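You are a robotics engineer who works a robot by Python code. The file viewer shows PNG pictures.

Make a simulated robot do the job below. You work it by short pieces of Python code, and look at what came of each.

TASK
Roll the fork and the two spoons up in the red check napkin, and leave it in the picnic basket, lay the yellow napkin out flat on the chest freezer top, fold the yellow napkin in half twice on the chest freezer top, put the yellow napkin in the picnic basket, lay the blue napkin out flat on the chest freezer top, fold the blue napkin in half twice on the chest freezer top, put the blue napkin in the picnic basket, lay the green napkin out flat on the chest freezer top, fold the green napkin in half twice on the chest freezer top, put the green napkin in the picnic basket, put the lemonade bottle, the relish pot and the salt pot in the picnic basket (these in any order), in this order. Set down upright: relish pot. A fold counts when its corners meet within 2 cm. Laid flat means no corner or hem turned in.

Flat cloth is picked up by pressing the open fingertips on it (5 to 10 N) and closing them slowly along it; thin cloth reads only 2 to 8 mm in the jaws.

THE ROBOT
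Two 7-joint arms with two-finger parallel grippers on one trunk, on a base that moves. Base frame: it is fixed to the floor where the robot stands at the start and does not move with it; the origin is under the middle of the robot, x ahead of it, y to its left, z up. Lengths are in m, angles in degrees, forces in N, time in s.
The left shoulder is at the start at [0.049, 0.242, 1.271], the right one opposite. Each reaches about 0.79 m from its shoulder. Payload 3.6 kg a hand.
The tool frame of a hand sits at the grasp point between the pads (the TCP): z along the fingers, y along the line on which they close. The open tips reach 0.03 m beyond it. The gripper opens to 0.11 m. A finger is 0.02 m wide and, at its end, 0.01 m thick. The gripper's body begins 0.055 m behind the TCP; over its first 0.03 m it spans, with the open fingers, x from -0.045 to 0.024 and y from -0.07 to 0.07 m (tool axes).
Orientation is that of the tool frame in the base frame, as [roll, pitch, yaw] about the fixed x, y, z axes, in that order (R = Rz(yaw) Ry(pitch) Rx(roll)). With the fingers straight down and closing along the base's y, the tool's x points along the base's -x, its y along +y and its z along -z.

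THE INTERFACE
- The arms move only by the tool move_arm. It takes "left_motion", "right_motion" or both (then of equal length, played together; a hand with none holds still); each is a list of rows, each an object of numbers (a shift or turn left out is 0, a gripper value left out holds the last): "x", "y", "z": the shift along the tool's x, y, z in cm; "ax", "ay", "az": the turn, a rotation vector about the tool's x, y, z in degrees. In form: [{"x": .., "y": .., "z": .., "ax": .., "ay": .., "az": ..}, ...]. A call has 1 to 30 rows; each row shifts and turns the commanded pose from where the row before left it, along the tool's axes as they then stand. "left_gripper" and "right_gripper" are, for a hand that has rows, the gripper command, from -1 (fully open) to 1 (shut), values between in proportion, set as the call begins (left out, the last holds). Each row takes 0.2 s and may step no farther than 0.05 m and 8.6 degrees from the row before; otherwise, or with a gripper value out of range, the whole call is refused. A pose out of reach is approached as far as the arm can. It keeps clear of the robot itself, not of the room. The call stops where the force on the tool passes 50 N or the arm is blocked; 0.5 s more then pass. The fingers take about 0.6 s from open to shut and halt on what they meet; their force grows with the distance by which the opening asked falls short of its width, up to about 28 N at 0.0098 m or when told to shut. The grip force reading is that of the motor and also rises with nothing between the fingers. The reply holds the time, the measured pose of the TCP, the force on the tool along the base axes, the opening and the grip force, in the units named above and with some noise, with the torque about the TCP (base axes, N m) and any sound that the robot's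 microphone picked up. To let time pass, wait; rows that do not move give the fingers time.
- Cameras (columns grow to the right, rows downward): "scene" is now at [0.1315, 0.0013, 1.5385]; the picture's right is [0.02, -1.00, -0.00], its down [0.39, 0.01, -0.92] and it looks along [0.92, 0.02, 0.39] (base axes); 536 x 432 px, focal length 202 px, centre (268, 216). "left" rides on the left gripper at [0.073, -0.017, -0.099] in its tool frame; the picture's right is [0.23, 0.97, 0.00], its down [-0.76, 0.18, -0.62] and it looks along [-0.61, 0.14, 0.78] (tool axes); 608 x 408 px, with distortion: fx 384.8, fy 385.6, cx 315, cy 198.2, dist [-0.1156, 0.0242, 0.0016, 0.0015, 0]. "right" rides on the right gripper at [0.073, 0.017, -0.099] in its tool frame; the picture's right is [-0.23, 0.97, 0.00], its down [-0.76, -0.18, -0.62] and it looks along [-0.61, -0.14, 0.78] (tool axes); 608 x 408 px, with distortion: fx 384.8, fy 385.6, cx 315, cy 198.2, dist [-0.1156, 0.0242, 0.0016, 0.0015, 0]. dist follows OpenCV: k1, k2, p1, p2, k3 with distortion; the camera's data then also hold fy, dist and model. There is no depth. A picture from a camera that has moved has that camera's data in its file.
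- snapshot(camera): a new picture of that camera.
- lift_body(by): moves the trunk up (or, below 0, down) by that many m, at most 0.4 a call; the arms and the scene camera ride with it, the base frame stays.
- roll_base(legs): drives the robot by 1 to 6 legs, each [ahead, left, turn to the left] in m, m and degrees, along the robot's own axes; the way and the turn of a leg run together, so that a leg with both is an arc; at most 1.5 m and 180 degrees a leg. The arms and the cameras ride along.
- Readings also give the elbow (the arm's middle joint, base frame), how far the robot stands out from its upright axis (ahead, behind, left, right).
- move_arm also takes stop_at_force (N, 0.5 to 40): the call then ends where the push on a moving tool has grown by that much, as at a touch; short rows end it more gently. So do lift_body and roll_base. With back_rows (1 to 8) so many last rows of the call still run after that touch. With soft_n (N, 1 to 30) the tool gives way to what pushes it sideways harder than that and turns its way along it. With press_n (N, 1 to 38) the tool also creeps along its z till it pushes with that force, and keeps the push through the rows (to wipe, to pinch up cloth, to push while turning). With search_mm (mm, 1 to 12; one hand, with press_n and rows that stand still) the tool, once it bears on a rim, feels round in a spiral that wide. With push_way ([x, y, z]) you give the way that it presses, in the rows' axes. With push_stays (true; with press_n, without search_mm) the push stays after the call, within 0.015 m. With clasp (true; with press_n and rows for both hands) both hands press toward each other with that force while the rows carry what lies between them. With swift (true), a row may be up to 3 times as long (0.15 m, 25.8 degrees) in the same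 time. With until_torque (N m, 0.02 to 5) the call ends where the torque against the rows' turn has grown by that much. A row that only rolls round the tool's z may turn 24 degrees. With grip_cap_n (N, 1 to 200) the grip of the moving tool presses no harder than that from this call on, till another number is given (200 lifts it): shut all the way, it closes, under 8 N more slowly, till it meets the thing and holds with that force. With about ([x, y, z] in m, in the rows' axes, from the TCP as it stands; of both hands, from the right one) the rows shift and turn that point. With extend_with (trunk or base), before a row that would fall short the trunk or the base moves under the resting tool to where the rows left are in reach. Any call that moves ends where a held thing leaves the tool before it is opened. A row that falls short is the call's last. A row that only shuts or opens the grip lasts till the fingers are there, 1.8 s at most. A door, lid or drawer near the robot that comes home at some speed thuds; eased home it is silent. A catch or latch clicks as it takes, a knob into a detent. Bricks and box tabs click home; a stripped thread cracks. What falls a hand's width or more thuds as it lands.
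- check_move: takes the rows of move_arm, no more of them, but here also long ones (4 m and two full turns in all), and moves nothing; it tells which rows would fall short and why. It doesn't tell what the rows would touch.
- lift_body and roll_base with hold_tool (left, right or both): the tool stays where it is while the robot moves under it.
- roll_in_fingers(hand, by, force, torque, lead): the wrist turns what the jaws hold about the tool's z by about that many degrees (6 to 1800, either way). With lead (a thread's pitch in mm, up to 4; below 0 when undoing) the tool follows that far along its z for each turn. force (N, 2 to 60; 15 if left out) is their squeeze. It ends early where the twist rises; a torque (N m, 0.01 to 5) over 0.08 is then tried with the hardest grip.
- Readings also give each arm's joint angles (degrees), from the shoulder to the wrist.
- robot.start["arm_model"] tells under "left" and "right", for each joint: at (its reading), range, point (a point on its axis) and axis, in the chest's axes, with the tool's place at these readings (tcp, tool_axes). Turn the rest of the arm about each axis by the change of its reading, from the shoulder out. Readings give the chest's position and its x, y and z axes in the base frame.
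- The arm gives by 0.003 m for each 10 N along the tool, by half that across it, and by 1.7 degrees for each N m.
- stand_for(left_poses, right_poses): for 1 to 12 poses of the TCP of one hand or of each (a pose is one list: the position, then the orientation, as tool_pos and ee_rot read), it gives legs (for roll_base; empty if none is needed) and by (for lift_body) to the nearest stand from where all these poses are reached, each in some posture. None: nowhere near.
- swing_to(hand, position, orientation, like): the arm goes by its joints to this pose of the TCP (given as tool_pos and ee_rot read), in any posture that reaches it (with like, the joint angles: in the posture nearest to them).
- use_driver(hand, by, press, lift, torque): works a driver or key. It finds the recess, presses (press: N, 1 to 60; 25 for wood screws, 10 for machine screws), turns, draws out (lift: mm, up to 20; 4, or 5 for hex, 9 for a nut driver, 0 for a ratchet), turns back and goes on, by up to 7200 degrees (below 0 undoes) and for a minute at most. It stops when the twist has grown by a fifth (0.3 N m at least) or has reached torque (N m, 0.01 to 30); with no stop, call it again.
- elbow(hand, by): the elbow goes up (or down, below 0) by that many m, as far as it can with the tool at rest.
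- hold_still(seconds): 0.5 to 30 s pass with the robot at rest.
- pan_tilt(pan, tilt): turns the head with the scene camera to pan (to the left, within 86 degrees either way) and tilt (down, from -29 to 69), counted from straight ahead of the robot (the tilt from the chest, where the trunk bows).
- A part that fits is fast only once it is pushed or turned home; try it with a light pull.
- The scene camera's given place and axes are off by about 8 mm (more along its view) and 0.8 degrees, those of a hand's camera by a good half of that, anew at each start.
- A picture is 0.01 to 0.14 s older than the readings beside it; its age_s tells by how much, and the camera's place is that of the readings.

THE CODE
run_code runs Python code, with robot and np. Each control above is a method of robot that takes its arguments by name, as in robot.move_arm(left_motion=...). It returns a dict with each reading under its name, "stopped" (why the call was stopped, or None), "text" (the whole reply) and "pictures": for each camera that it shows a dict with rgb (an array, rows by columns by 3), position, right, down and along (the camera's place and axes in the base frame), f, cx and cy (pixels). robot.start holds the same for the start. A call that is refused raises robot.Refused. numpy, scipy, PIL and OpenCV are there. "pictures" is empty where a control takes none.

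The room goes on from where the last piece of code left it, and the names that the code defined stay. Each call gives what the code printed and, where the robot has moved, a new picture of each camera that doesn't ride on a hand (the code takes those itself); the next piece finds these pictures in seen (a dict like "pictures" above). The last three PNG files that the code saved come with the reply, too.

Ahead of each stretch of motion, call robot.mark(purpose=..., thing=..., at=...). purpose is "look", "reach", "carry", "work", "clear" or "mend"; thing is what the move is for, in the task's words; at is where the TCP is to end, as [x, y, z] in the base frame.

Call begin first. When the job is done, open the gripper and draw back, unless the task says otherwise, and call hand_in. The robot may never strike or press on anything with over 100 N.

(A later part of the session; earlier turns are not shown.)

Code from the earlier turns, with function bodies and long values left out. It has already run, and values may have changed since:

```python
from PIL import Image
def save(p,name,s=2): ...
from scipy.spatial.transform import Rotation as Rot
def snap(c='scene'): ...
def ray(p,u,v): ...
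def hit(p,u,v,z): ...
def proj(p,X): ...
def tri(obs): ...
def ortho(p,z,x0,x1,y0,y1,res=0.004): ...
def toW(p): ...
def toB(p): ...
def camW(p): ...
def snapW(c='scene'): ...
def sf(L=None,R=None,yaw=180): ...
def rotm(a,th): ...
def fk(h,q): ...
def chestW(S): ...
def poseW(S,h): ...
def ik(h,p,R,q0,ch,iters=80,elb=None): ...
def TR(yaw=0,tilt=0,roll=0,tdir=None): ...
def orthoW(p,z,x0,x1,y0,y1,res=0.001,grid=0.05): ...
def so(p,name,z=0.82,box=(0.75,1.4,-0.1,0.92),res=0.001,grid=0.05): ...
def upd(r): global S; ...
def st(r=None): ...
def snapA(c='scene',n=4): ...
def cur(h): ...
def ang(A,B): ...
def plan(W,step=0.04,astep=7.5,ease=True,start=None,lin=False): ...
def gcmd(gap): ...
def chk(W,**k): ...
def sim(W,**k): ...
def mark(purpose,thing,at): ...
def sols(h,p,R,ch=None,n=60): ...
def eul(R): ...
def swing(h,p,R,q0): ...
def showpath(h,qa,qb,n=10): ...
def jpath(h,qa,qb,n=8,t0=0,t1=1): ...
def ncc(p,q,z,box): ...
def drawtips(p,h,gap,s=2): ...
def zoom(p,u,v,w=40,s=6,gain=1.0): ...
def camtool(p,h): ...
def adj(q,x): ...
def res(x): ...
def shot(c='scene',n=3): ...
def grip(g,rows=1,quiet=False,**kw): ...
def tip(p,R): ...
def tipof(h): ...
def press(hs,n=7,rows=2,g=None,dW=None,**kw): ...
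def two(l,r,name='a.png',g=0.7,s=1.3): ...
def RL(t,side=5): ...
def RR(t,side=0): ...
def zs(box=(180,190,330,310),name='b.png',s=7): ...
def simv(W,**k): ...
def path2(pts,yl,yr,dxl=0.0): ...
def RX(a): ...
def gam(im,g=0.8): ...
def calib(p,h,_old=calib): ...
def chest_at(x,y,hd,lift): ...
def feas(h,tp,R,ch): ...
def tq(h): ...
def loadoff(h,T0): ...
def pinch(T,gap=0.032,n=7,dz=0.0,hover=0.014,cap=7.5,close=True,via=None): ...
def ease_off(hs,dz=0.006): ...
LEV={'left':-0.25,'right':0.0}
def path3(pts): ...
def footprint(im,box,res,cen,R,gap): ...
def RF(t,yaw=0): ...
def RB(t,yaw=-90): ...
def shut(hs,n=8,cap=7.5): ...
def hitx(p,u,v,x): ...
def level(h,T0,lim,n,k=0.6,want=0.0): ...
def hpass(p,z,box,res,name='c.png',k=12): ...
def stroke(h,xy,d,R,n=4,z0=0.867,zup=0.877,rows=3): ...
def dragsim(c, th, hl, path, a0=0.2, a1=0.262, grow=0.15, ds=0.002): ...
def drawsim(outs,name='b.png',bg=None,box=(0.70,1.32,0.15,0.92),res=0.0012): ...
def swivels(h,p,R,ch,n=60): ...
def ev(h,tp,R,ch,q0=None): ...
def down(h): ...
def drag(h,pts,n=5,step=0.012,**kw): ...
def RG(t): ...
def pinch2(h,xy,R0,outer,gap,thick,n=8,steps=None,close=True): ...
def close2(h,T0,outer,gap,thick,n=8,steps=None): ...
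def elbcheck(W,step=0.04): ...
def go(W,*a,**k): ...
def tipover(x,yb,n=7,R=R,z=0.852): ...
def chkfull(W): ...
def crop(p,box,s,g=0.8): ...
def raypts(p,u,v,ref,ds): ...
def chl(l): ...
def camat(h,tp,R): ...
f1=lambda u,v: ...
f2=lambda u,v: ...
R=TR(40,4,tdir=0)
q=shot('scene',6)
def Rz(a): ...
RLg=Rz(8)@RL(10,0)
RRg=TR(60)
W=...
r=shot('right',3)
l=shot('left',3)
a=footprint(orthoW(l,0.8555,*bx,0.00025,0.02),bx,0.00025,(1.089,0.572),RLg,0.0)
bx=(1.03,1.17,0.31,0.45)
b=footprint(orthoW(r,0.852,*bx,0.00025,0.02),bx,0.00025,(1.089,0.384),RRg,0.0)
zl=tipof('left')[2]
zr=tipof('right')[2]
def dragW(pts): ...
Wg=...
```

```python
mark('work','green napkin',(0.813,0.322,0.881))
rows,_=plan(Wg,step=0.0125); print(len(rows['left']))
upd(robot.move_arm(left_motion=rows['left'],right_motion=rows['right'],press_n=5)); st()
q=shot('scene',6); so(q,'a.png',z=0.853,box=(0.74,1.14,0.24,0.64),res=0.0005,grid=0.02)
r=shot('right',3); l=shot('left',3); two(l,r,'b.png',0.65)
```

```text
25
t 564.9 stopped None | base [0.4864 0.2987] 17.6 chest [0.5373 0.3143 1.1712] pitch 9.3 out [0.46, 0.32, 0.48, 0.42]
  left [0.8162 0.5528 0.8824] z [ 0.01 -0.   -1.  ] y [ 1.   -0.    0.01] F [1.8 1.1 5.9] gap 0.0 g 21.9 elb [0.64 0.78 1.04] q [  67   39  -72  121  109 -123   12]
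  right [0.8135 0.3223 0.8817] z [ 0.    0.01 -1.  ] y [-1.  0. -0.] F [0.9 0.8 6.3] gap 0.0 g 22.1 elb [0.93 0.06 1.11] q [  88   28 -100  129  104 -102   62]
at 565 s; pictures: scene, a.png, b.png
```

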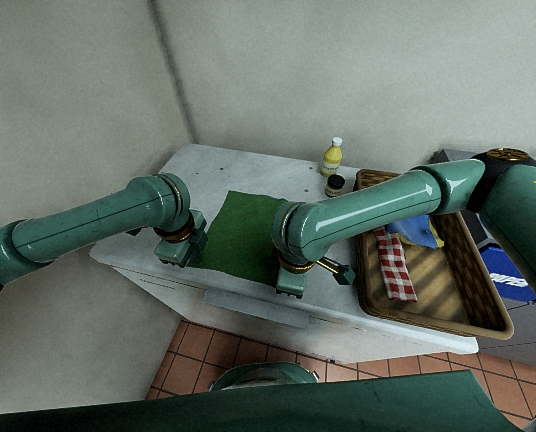

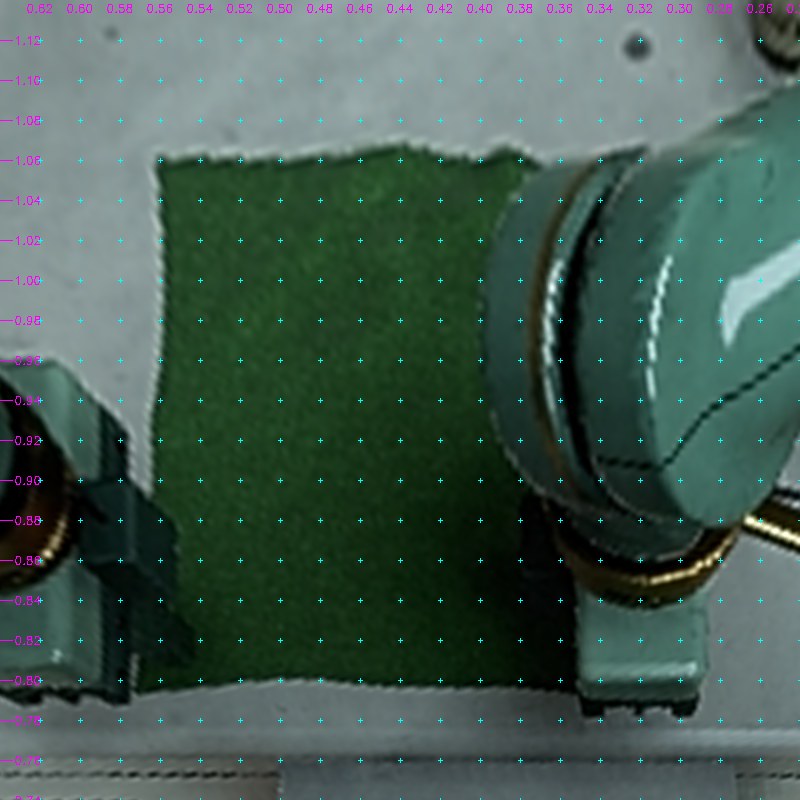

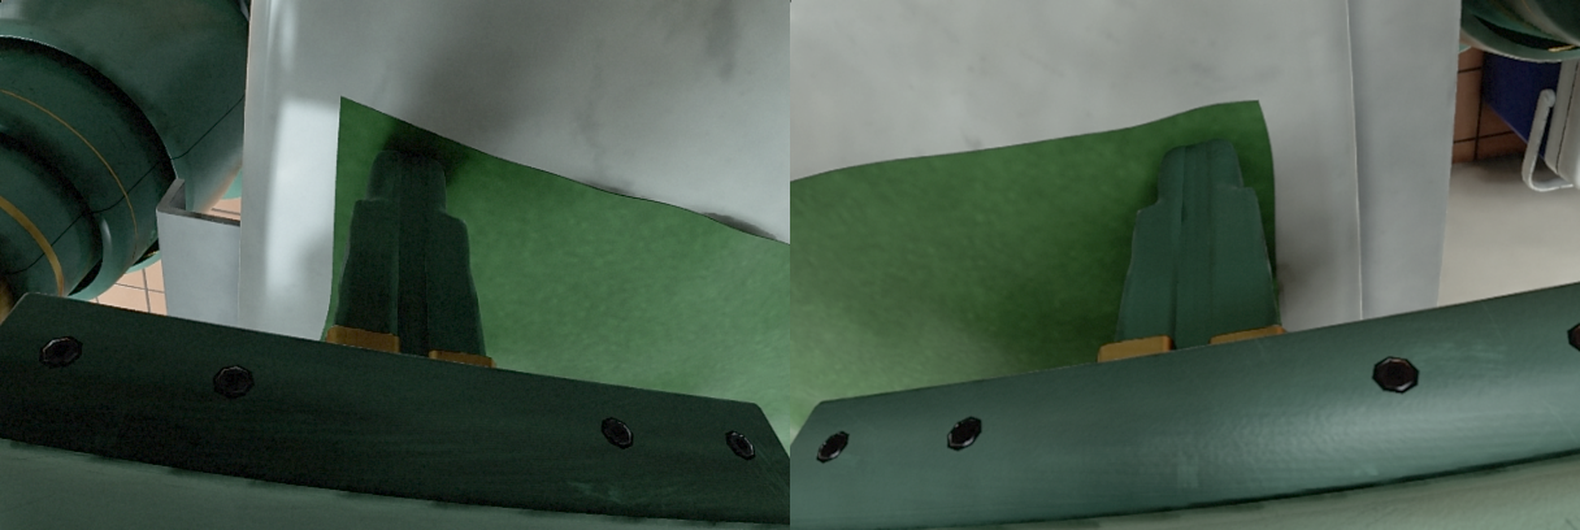

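```python
mark('reach','green napkin',(1.04,0.325,0.93))
pl_,_=cur('left'); pr_,_=cur('right')
W={'left':[(pl_+[0,0,0.018],None),(tip((0.88,0.555,0.915),RL(0,0)),RL(0,0)),(tip((1.035,0.55,0.915),RL(0,0)),RL(0,0))],
   'right':[(pr_+[0,0,0.018],None),(tip((0.88,0.322,0.915),RR(0)),RR(0)),(tip((1.035,0.322,0.915),RR(0)),RR(0))]}
go(W,step=0.03,quiet=True,hold=3); st()
q=shot('scene',6); so(q,'a.png',z=0.853,box=(0.74,1.14,0.24,0.64),res=0.0005,grid=0.02)
r=shot('right',3); l=shot('left',3); two(l,r,'b.png',0.65)
bx=(0.94,1.10,0.42,0.60); a=orthoW(l,0.8555,*bx,0.0003,0.02)
bx=(0.94,1.10,0.27,0.45); b=orthoW(r,0.852,*bx,0.0003,0.02)
Image.fromarray((255*(np.concatenate([a,b],1)/255.)**0.7).astype(np.uint8)).save('c.png')
```

```text
t 567.6 stopped None | base [0.4863 0.2987] 17.6 chest [0.5374 0.3141 1.1722] pitch 9.3 out [0.66, 0.32, 0.33, 0.44]
  left [1.0345 0.5506 0.9411] z [-0. -0. -1.] y [ 1. -0. -0.] F [ 0.4  0.2 -0.4] gap 0.0 g 21.9 elb [0.77 0.66 1.09] q [  83    8  -64   58  107 -125  -19]
  right [1.0348 0.3215 0.9426] z [-0.01 -0.   -1.  ] y [-1.   -0.    0.01] F [-0.   0.3 -0.7] gap 0.0 g 21.9 elb [0.94 0.05 1.14] q [  93   30  -88   89  120 -108   21]
at 568 s; pictures: scene, a.png, b.png, c.png
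```

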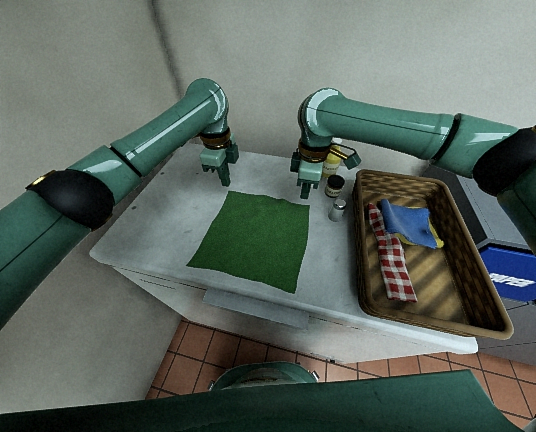

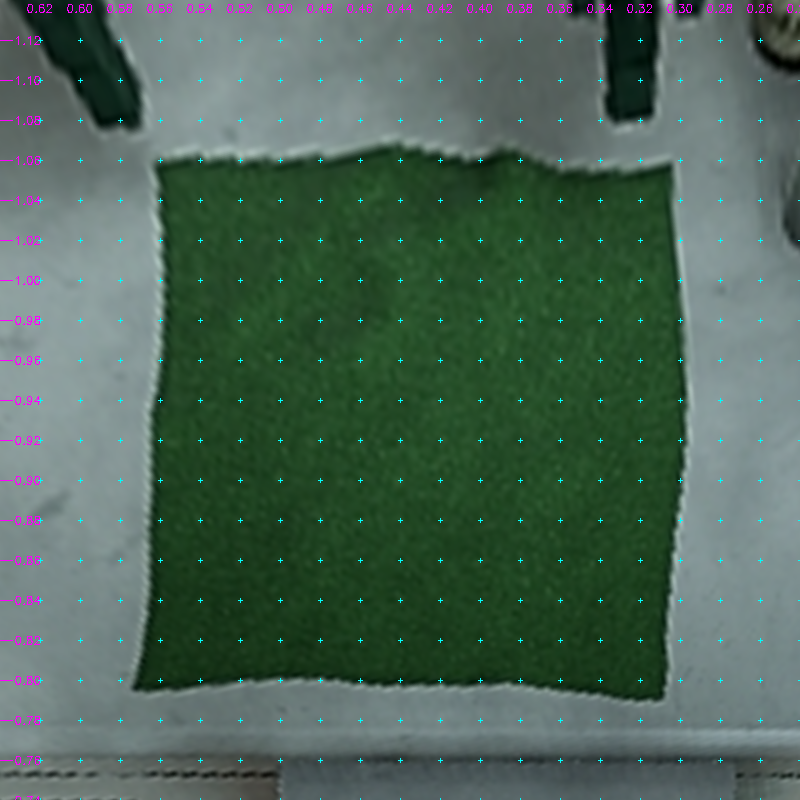

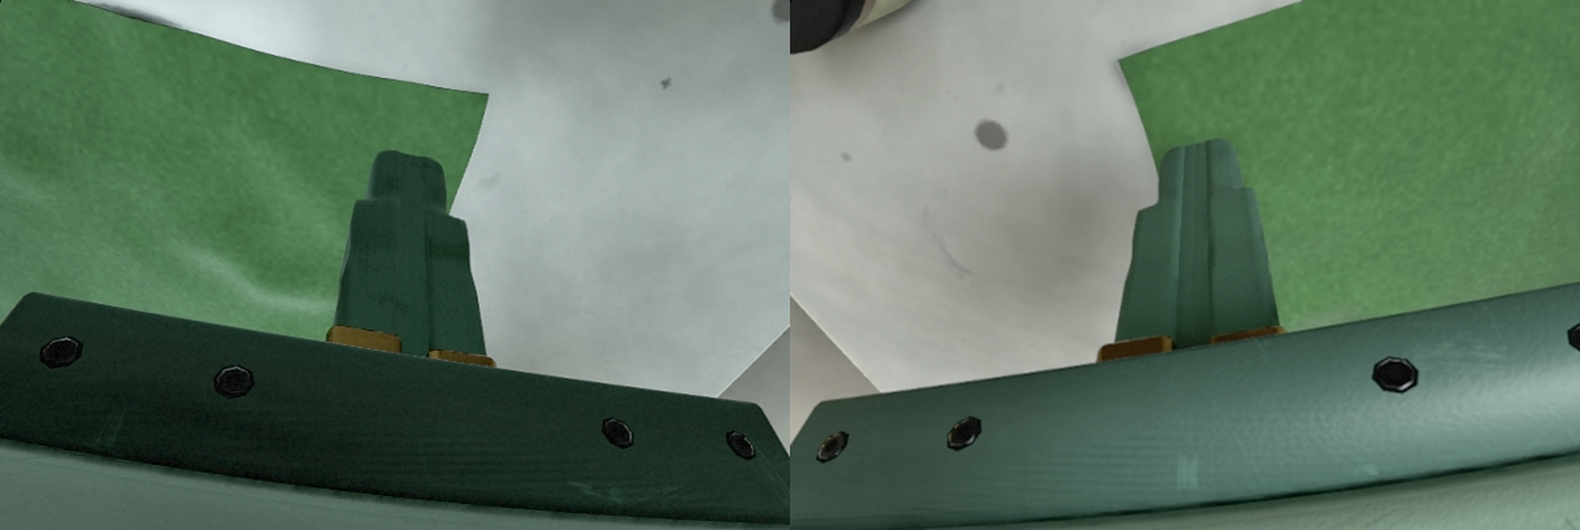

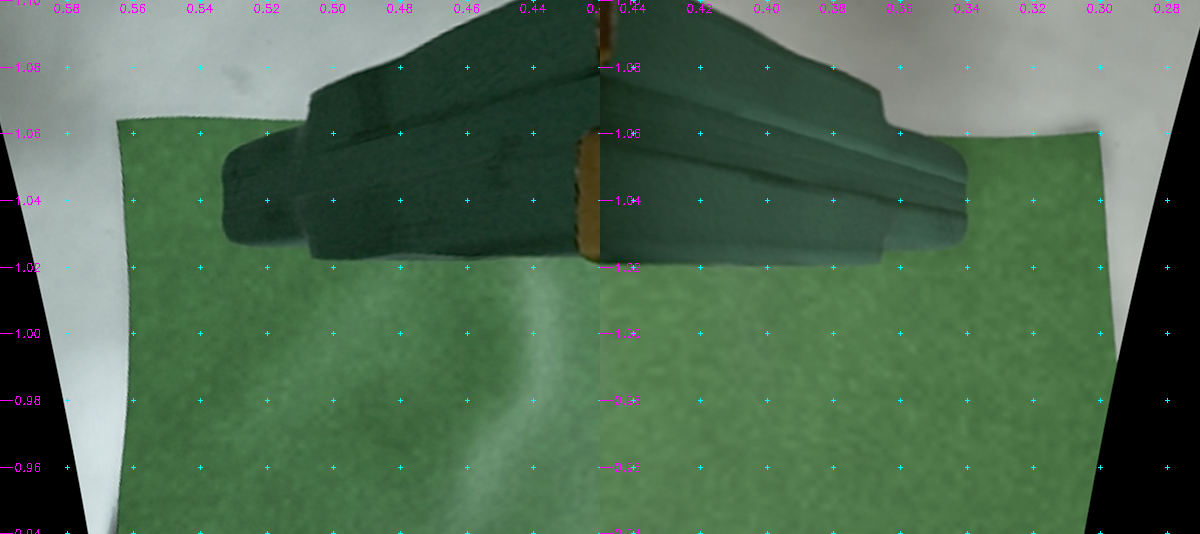

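```python
T={'left':((1.048,0.5445),RL(0,0)),'right':((1.044,0.319),RR(0))}
print(chkfull({h:[(tip((*xy,0.85),R),R)] for h,(xy,R) in T.items()}),LEV)
mark('reach','green napkin',(1.044,0.319,0.882))
pinch(T,gap=0.036,n=8)
r=shot('right',2); l=shot('left',2); two(l,r,'b.png',0.65)
```

```text
every row is in reach {'left': -0.25, 'right': 0.0}
press [('left', array([1.0486, 0.5443, 0.8557]), array([-0.7,  0. ,  9.6]), 0.0363, 0.9), ('right', array([1.0435, 0.3185, 0.8516]), array([ 0.7, -0.3,  7. ]), 0.0357, 0.1)] None 570.2
  load offset {'left': array([ -0.0179, -10.2027]), 'right': array([ 0.0245, -7.2997])}
  level {'left': np.float64(0.3504853545926295), 'right': np.float64(-0.45)}
  load offset {'left': array([-0.0123, -9.0031]), 'right': array([ 0.0199, -7.8979])}
  level {'left': np.float64(0.24070446814420246), 'right': np.float64(-0.3902081290134216)}
  load offset {'left': array([-0.0161, -9.5001]), 'right': array([ 0.0159, -7.8103])}
  level {'left': np.float64(0.3149339345043288), 'right': np.float64(-0.31199874393175847)}
press [('left', array([1.0476, 0.5441, 0.8557]), array([-0.8,  0.6,  8. ]), 0.0023, 8.5), ('right', array([1.0429, 0.3193, 0.8516]), array([-0.5, -1.4,  8.9]), 0.0023, 8.4)] None 575.6
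eased [('left', array([1.048 , 0.5443, 0.8578]), 0.0021, 28.4), ('right', array([1.0433, 0.3189, 0.8537]), 0.0021, 28.2)]
at 576 s; pictures: scene, b.png
```

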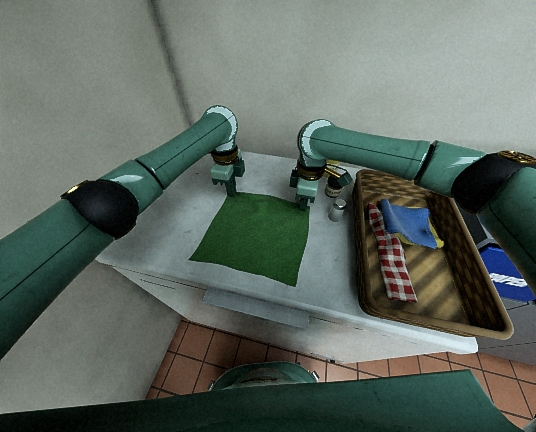

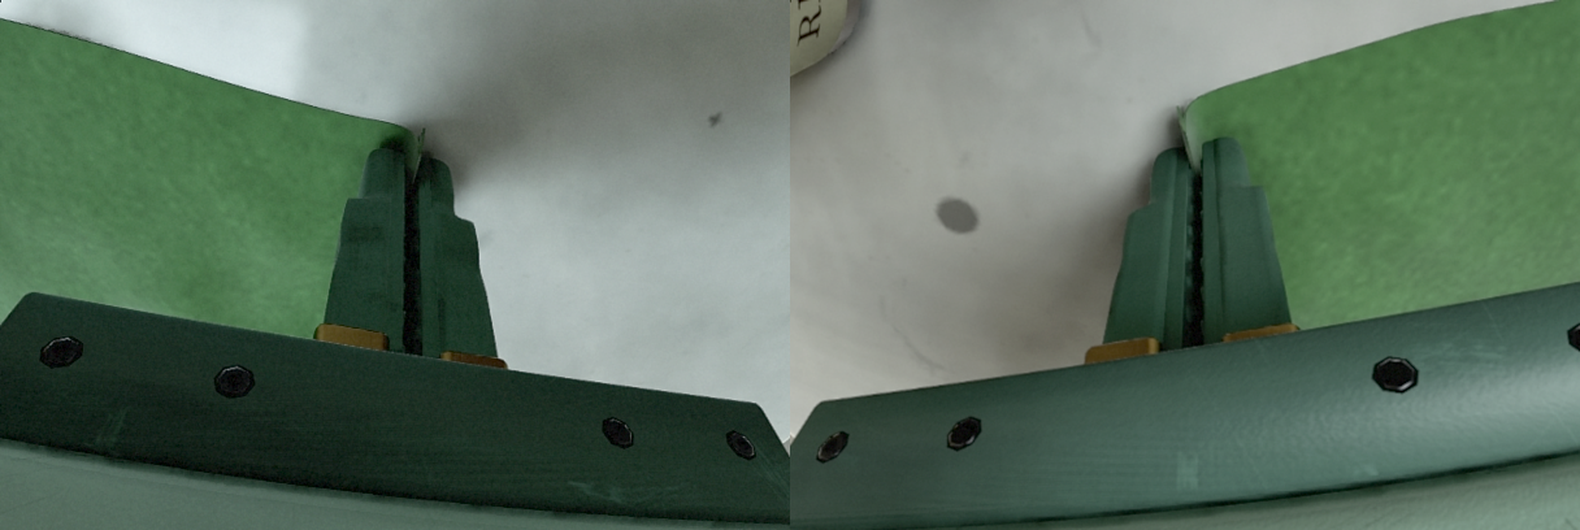

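```python
mark('work','green napkin',tip((0.905,0.323,0.869),RR(40)))
W=path3([(1.06,0.547,1.058,0.319,0.885,8,0),(1.068,0.550,1.066,0.321,0.925,16,2),(1.0,0.552,0.998,0.322,0.945,26,4),(0.942,0.553,0.94,0.323,0.90,35,6)])
print(chkfull(W)); simv(W)
```

```text
every row is in reach
left err 0.0001 q [  65.   34.  -70.  121.   68. -111.    5.] elb [0.66 0.77 1.02] maxY 0.766 minZ 1.024 margin j4 23
right err 0.0001 q [  97.   26. -107.  129.   89. -120.   75.] elb [0.94 0.07 1.15] maxY 0.072 minZ 1.111 margin j4 15
at 576 s; pictures: scene
```

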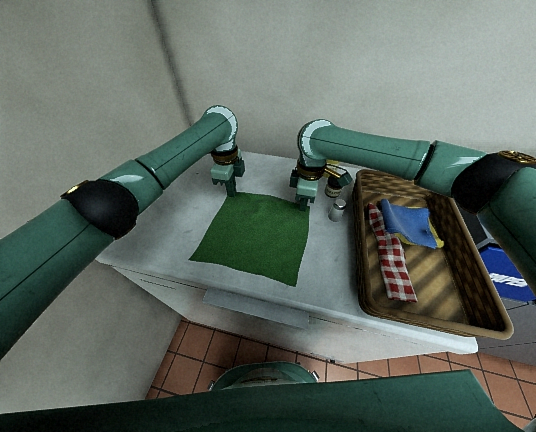

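```python
go(W,step=0.018,quiet=True,hold=1); st()
q=shot('scene',6); so(q,'a.png',z=0.853,box=(0.74,1.14,0.24,0.64),res=0.0005,grid=0.02)
r=shot('right',3); l=shot('left',3); two(l,r,'b.png',0.65)
bx=(0.82,0.98,0.46,0.62); a=orthoW(l,0.8555,*bx,0.0003,0.02)
bx=(0.82,0.98,0.26,0.42); b=orthoW(r,0.852,*bx,0.0003,0.02)
Image.fromarray((255*(np.concatenate([a,b],1)/255.)**0.7).astype(np.uint8)).save('c.png')
```

```text
t 579.9 stopped None | base [0.4864 0.2987] 17.6 chest [0.5374 0.3143 1.1724] pitch 9.3 out [0.53, 0.32, 0.46, 0.42]
  left [0.9248 0.5493 0.9244] z [ 0.57  0.11 -0.82] y [0.82 0.   0.57] F [ 0.4 -1.1 -0.3] gap 0.0021 g 27.8 elb [0.66 0.77 1.02] q [  65   34  -70  121   68 -111    5]
  right [0.9232 0.3228 0.924 ] z [ 0.57  0.   -0.82] y [-0.82 -0.   -0.58] F [-0.1  2.2  0.1] gap 0.0021 g 27.9 elb [0.94 0.07 1.15] q [  97   26 -107  129   88 -120   75]
at 580 s; pictures: scene, a.png, b.png, c.png
```

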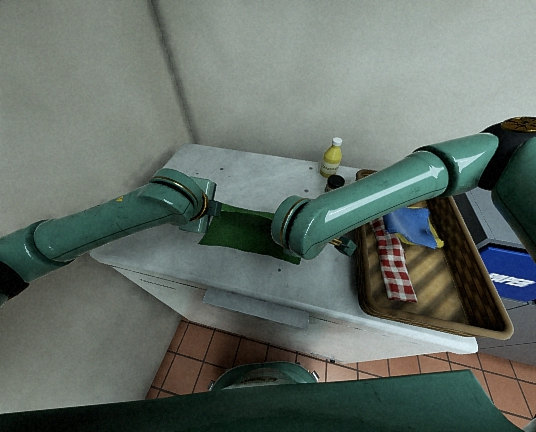

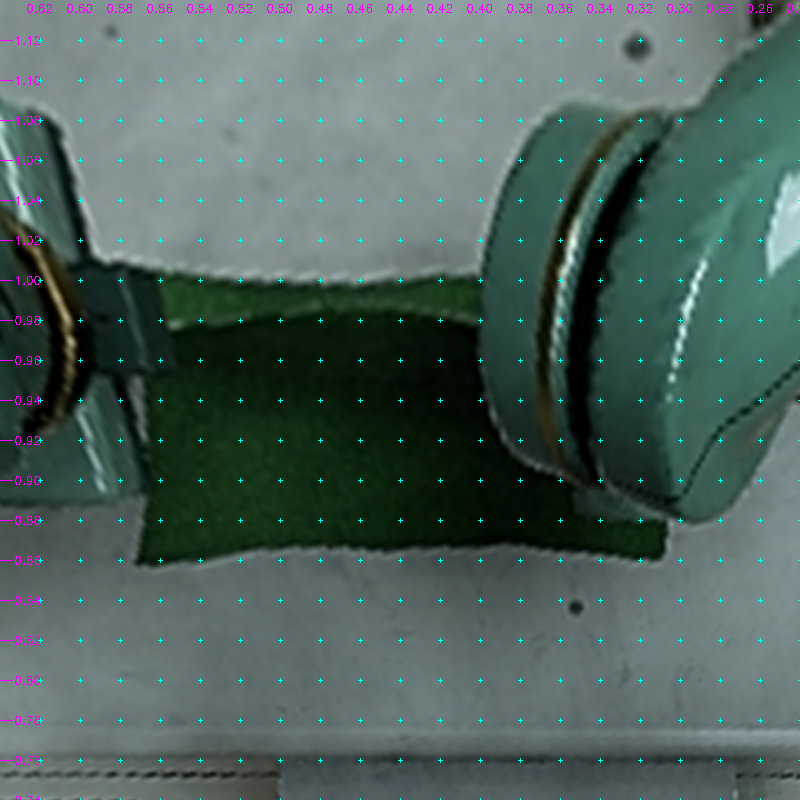

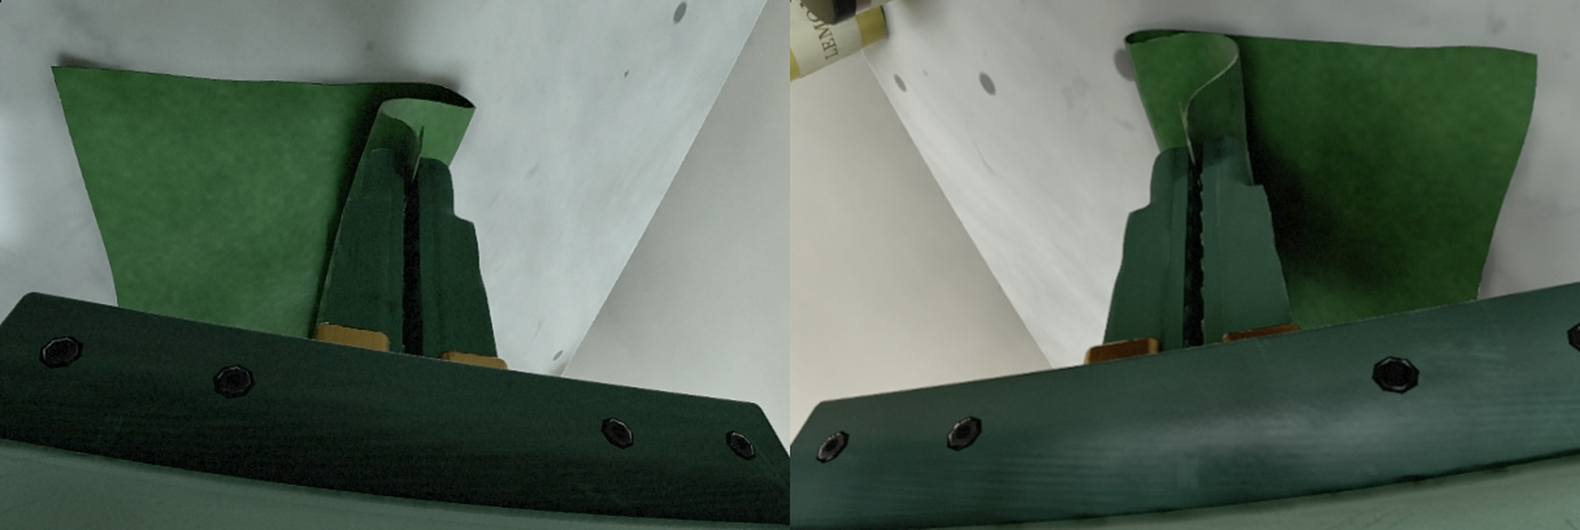

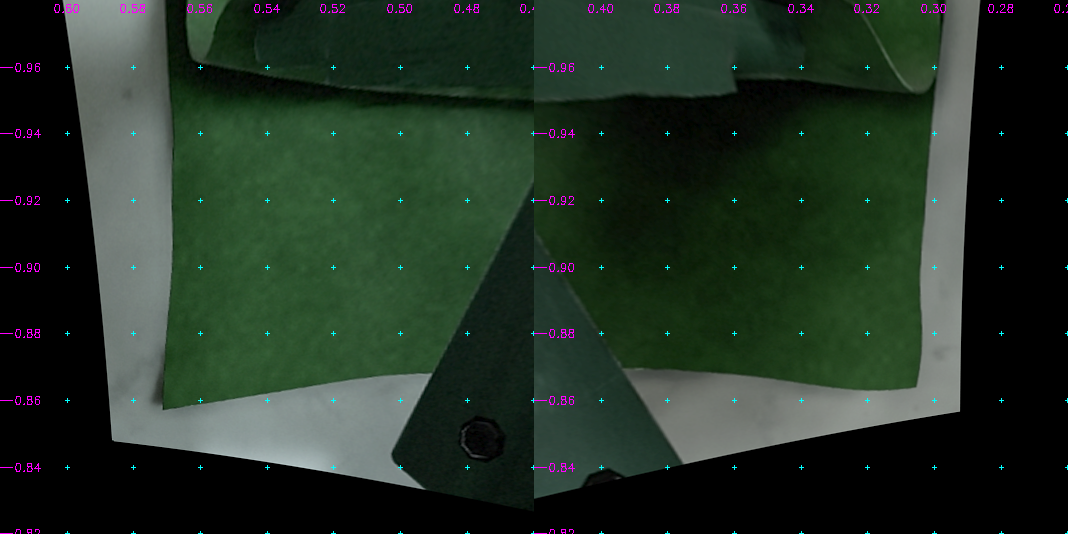

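```python
W=path3([(0.912,0.552,0.917,0.3235,0.880,38,7),(0.895,0.5515,0.902,0.324,0.868,40,8)])
W['left']=[(p+[0,0,0.003],R) for p,R in W['left']]
print(chkfull(W)); res=simv(W)
go(W,step=0.012,quiet=True,hold=1); st()
r=shot('right',3); l=shot('left',3); two(l,r,'b.png',0.65)
q=shot('scene',6); so(q,'a.png',z=0.853,box=(0.74,1.14,0.24,0.64),res=0.0005,grid=0.02)
```

```text
every row is in reach
left err 0.0 q [  57.   39.  -75.  131.   54. -112.   12.] elb [0.62 0.77 1.  ] maxY 0.775 minZ 1.000 margin j4 13
right err 0.0 q [  94.   17. -116.  132.   87. -129.   93.] elb [0.94 0.12 1.13] maxY 0.116 minZ 1.131 margin j4 12
t 581.8 stopped None | base [0.4864 0.2987] 17.6 chest [0.537  0.3145 1.1724] pitch 9.3 out [0.48, 0.32, 0.48, 0.38]
  left [0.8759 0.5479 0.894 ] z [ 0.64  0.14 -0.76] y [ 0.77 -0.    0.64] F [ 1.1 -0.1 -0.7] gap 0.0021 g 28.1 elb [0.62 0.77 1.  ] q [  57   38  -74  131   54 -112   12]
  right [0.8824 0.3238 0.8916] z [ 0.64  0.   -0.77] y [-0.77 -0.   -0.64] F [-0.1  0.9  0.4] gap 0.0021 g 28.3 elb [0.94 0.11 1.13] q [  95   18 -116  132   87 -128   93]
at 582 s; pictures: scene, b.png, a.png
```

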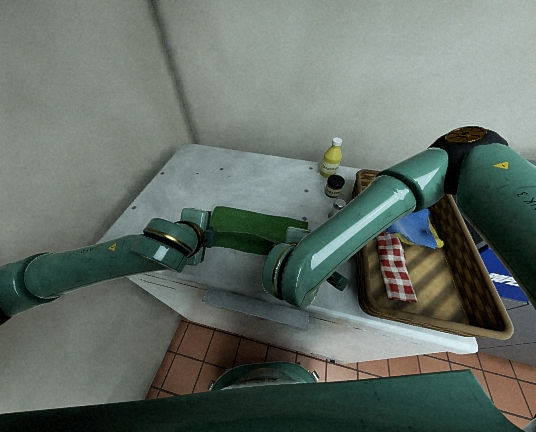

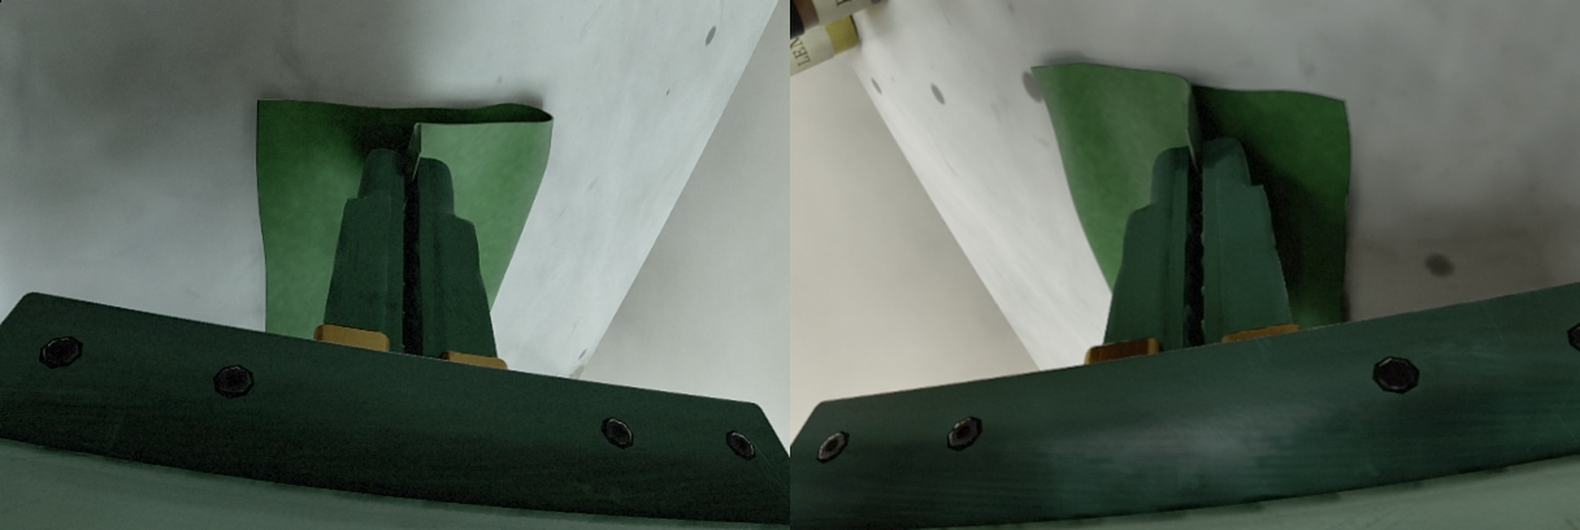

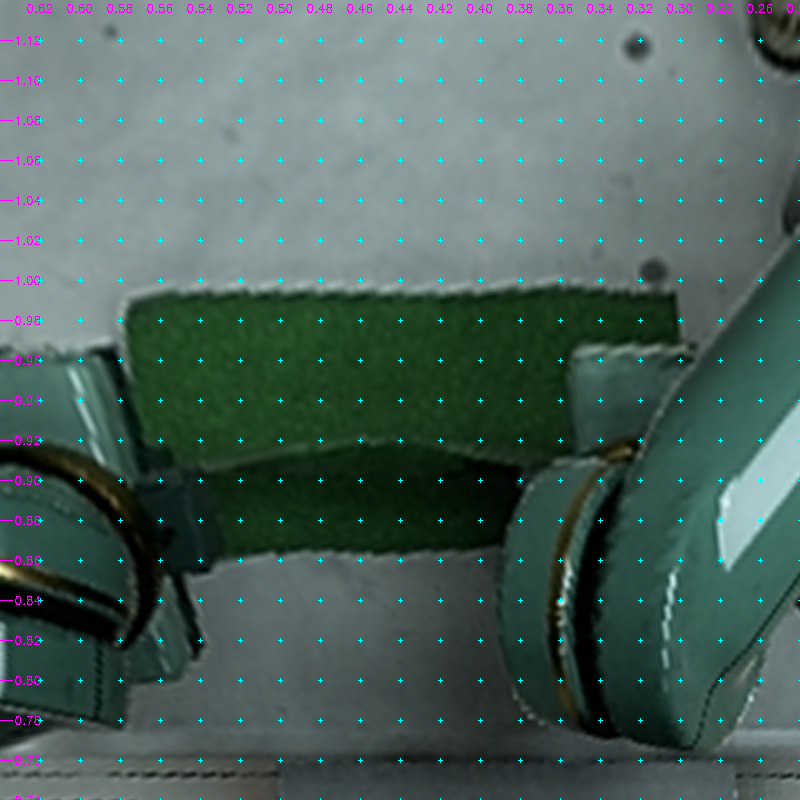

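```python
print('lower corners',hit(l,258/1.3,100/1.3,0.8555),hit(r,555/1.3,100/1.3,0.852),'bends',hit(l,552/1.3,118/1.3,0.859),hit(r,242/1.3,67/1.3,0.856))
mark('clear','green napkin',(0.86,0.324,0.94))
grip({'left':0.018,'right':0.018},rows=2,quiet=True)
pl_,Rl_=cur('left'); pr_,Rr_=cur('right')
W={'left':[(pl_+[-0.020,0,0.013],Rl_),(pl_+[-0.030,0,0.026],RL(36,8)),(tip((0.875,0.555,0.915),RL(20,5)),RL(20,5))],
   'right':[(pr_+[-0.020,0,0.013],Rr_),(pr_+[-0.030,0,0.026],RR(36)),(tip((0.885,0.324,0.912),RR(20)),RR(20))]}
print(chkfull(W)); res=simv(W)
```

```text
lower corners [0.8547 0.572  0.8555] [0.8635 0.3056 0.852 ] bends [0.9888 0.568  0.859 ] [0.9911 0.2991 0.856 ]
every row is in reach
left err 0.0001 q [  69.   36.  -67.  127.   98. -129.   17.] elb [0.66 0.78 1.04] maxY 0.781 minZ 1.001 margin j4 7
right err 0.0 q [  96.   27.  -98.  131.  104. -118.   72.] elb [0.94 0.07 1.15] maxY 0.129 minZ 1.141 margin j4 8
at 583 s; pictures: scene
```

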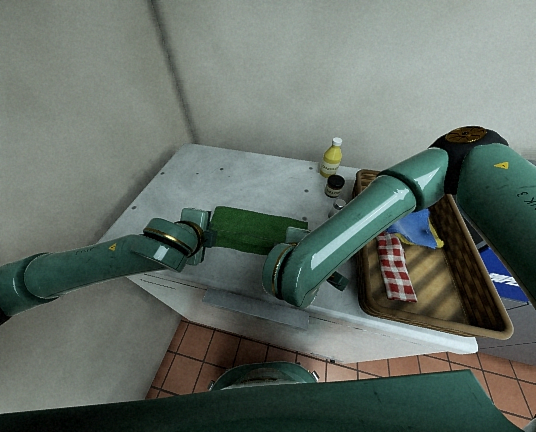

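```python
go(W,step=0.015,quiet=True,hold=2); st()
r=shot('right',3); l=shot('left',3); two(l,r,'b.png',0.65)
q=shot('scene',6); so(q,'a.png',z=0.853,box=(0.74,1.14,0.24,0.64),res=0.0005,grid=0.02)
bx=(0.82,1.02,0.44,0.60); a=orthoW(l,0.8565,*bx,0.0003,0.02)
bx=(0.82,1.02,0.28,0.44); b=orthoW(r,0.853,*bx,0.0003,0.02)
Image.fromarray((255*(np.concatenate([a,b],1)/255.)**0.6).astype(np.uint8)).save('c.png')
```

```text
t 584.9 stopped None | base [0.4863 0.2987] 17.6 chest [0.5373 0.3145 1.1717] pitch 9.3 out [0.48, 0.32, 0.48, 0.42]
  left [0.8645 0.5522 0.9436] z [ 0.34  0.09 -0.93] y [ 0.94 -0.    0.35] F [ 0.5  0.4 -0.7] gap 0.0181 g 0.0 elb [0.66 0.78 1.05] q [  70   37  -68  127   98 -128   17]
  right [0.8748 0.3234 0.9409] z [ 0.34  0.   -0.94] y [-0.94  0.   -0.34] F [-0.1  0.3 -0.2] gap 0.0181 g 0.0 elb [0.94 0.07 1.15] q [  95   27  -97  132  105 -119   73]
at 585 s; pictures: scene, b.png, a.png, c.png
```

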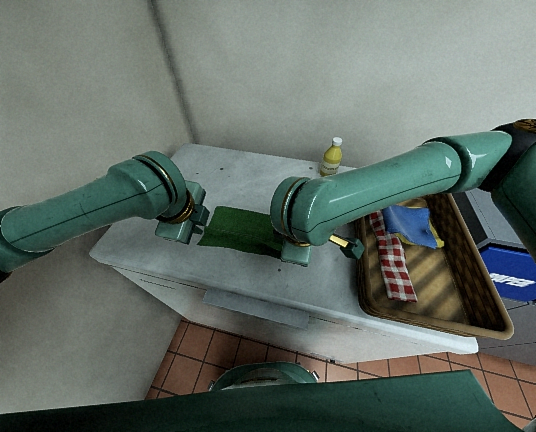

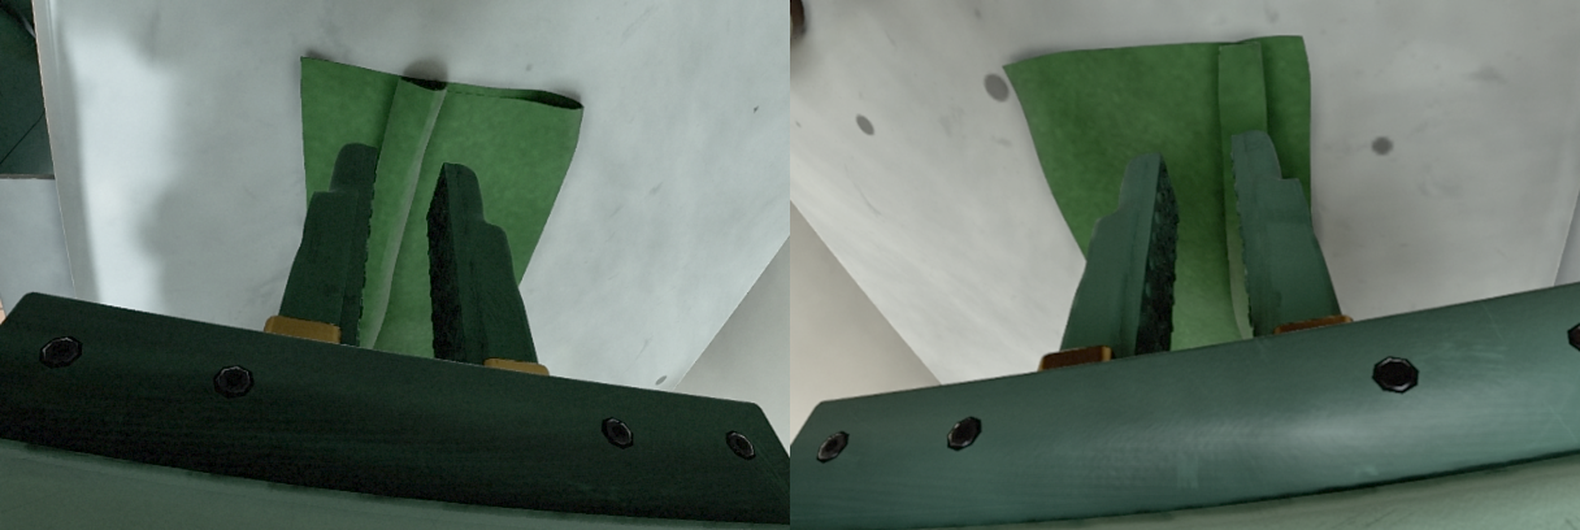

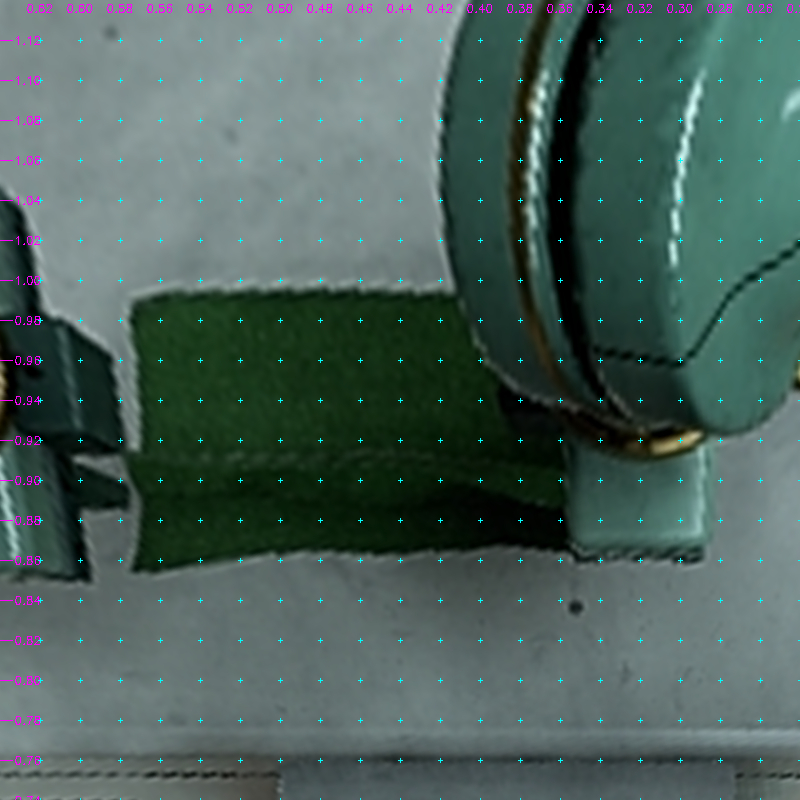

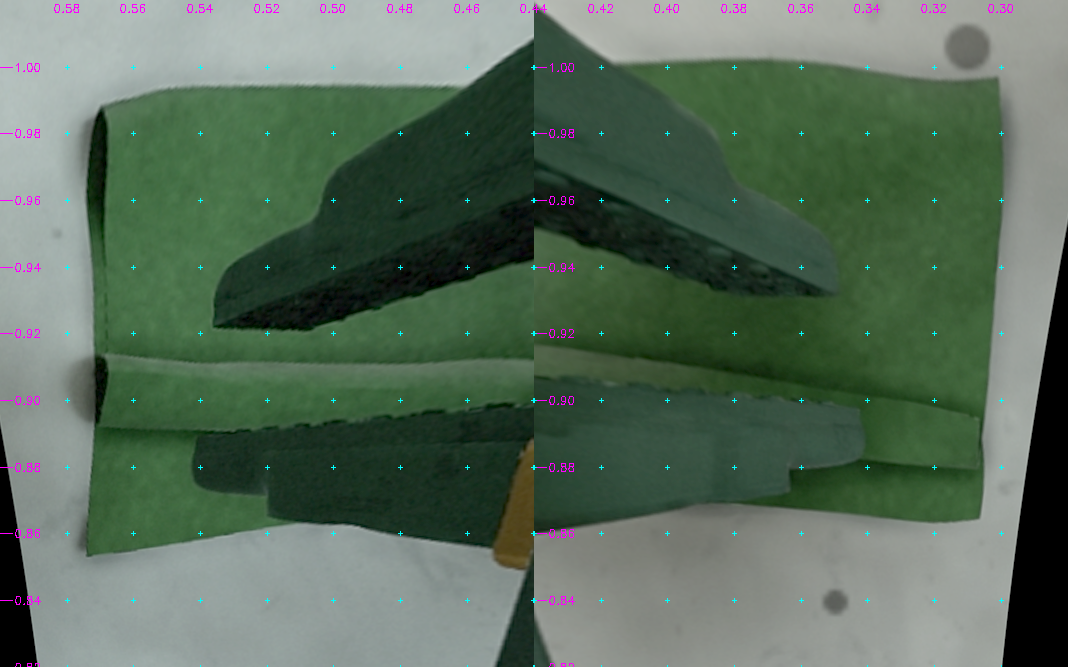

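```python
mark('work','green napkin',(0.882,0.325,0.883))
Ll=RL(0,0); Rr0=RR(0); z0l=0.857; z0r=0.8535
W={'left':[(tip((x,0.553,z0l+dz),Ll),Ll) for x,dz in [(0.905,0.032),(0.904,0.019),(0.899,0.011),(0.892,0.005),(0.887,0.002)]],
   'right':[(tip((x,0.326,z0r+dz),Rr0),Rr0) for x,dz in [(0.898,0.030),(0.897,0.016),(0.893,0.009),(0.887,0.004),(0.883,0.002)]]}
go(W,grip={'left':0.0,'right':0.0},step=0.01,quiet=True,hold=1)
press(['left','right'],5,rows=3)
r=shot('right',3); l=shot('left',3); two(l,r,'b.png',0.65)
q=shot('scene',6); so(q,'a.png',z=0.853,box=(0.74,1.14,0.24,0.64),res=0.0005,grid=0.02)
bx=(0.82,1.02,0.44,0.60); a=orthoW(l,0.8565,*bx,0.0003,0.02)
bx=(0.82,1.02,0.28,0.44); b=orthoW(r,0.853,*bx,0.0003,0.02)
Image.fromarray((255*(np.concatenate([a,b],1)/255.)**0.6).astype(np.uint8)).save('c.png')
```

```text
press [('left', array([0.8873, 0.5528, 0.8539]), array([0.3, 0.2, 3.3]), 0.0, 21.7), ('right', array([0.8832, 0.3256, 0.8527]), array([ 0.6, -0.1,  5.4]), 0.0, 21.6)] None 588.5
at 589 s; pictures: scene, b.png, a.png, c.png
```

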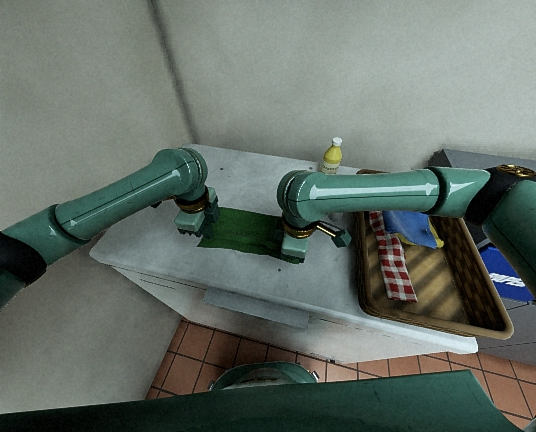

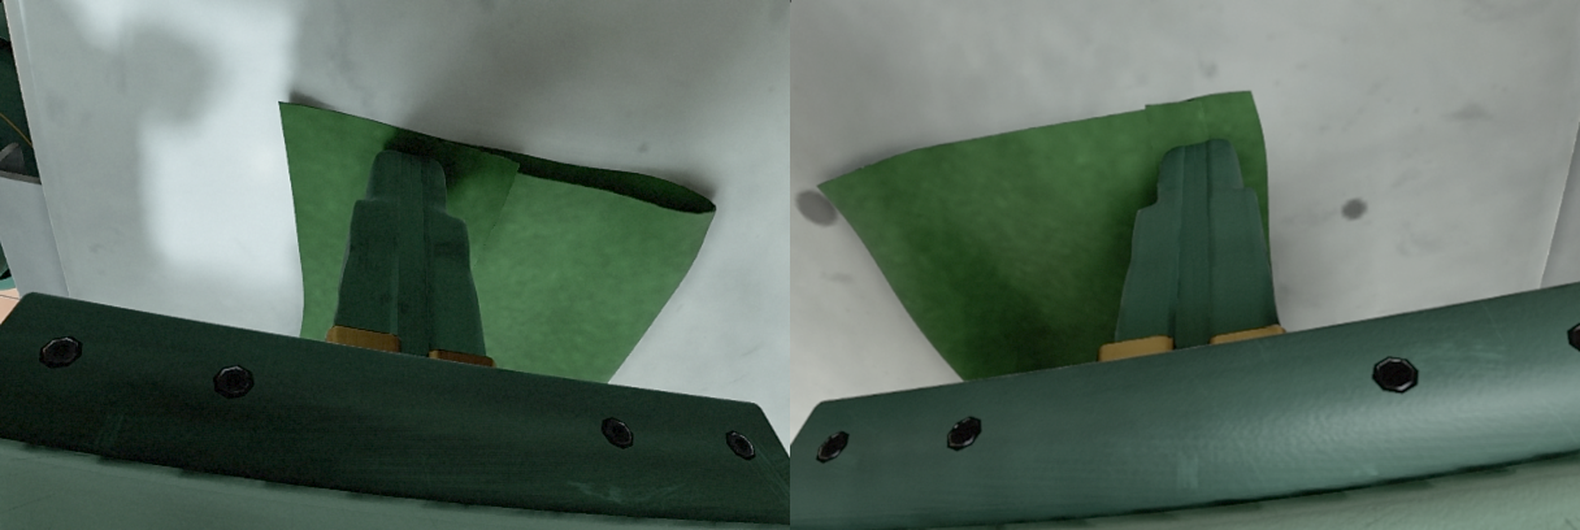

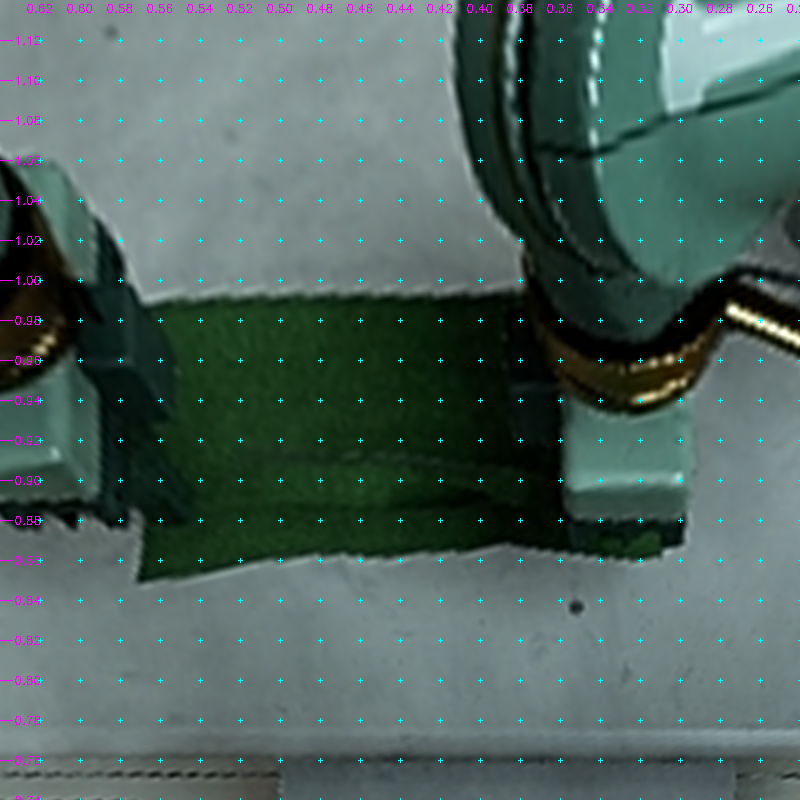

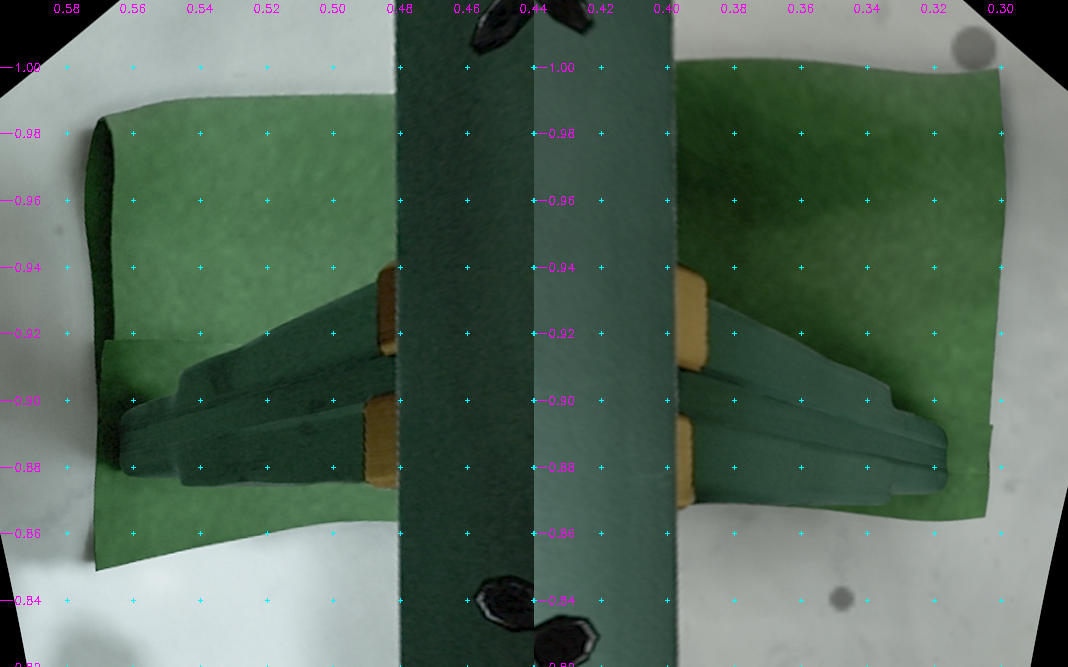

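```python
r=shot('right',12); l=shot('left',12)
crop(l,(200,60,440,210),5,0.55).save('a.png'); crop(r,(210,50,390,170),6,0.55).save('b.png')
hpass(l,0.857,(0.84,0.95,0.50,0.59),0.00012,'c.png',k=10)
```

```text
at 589 s; pictures: a.png, b.png, c.png
```

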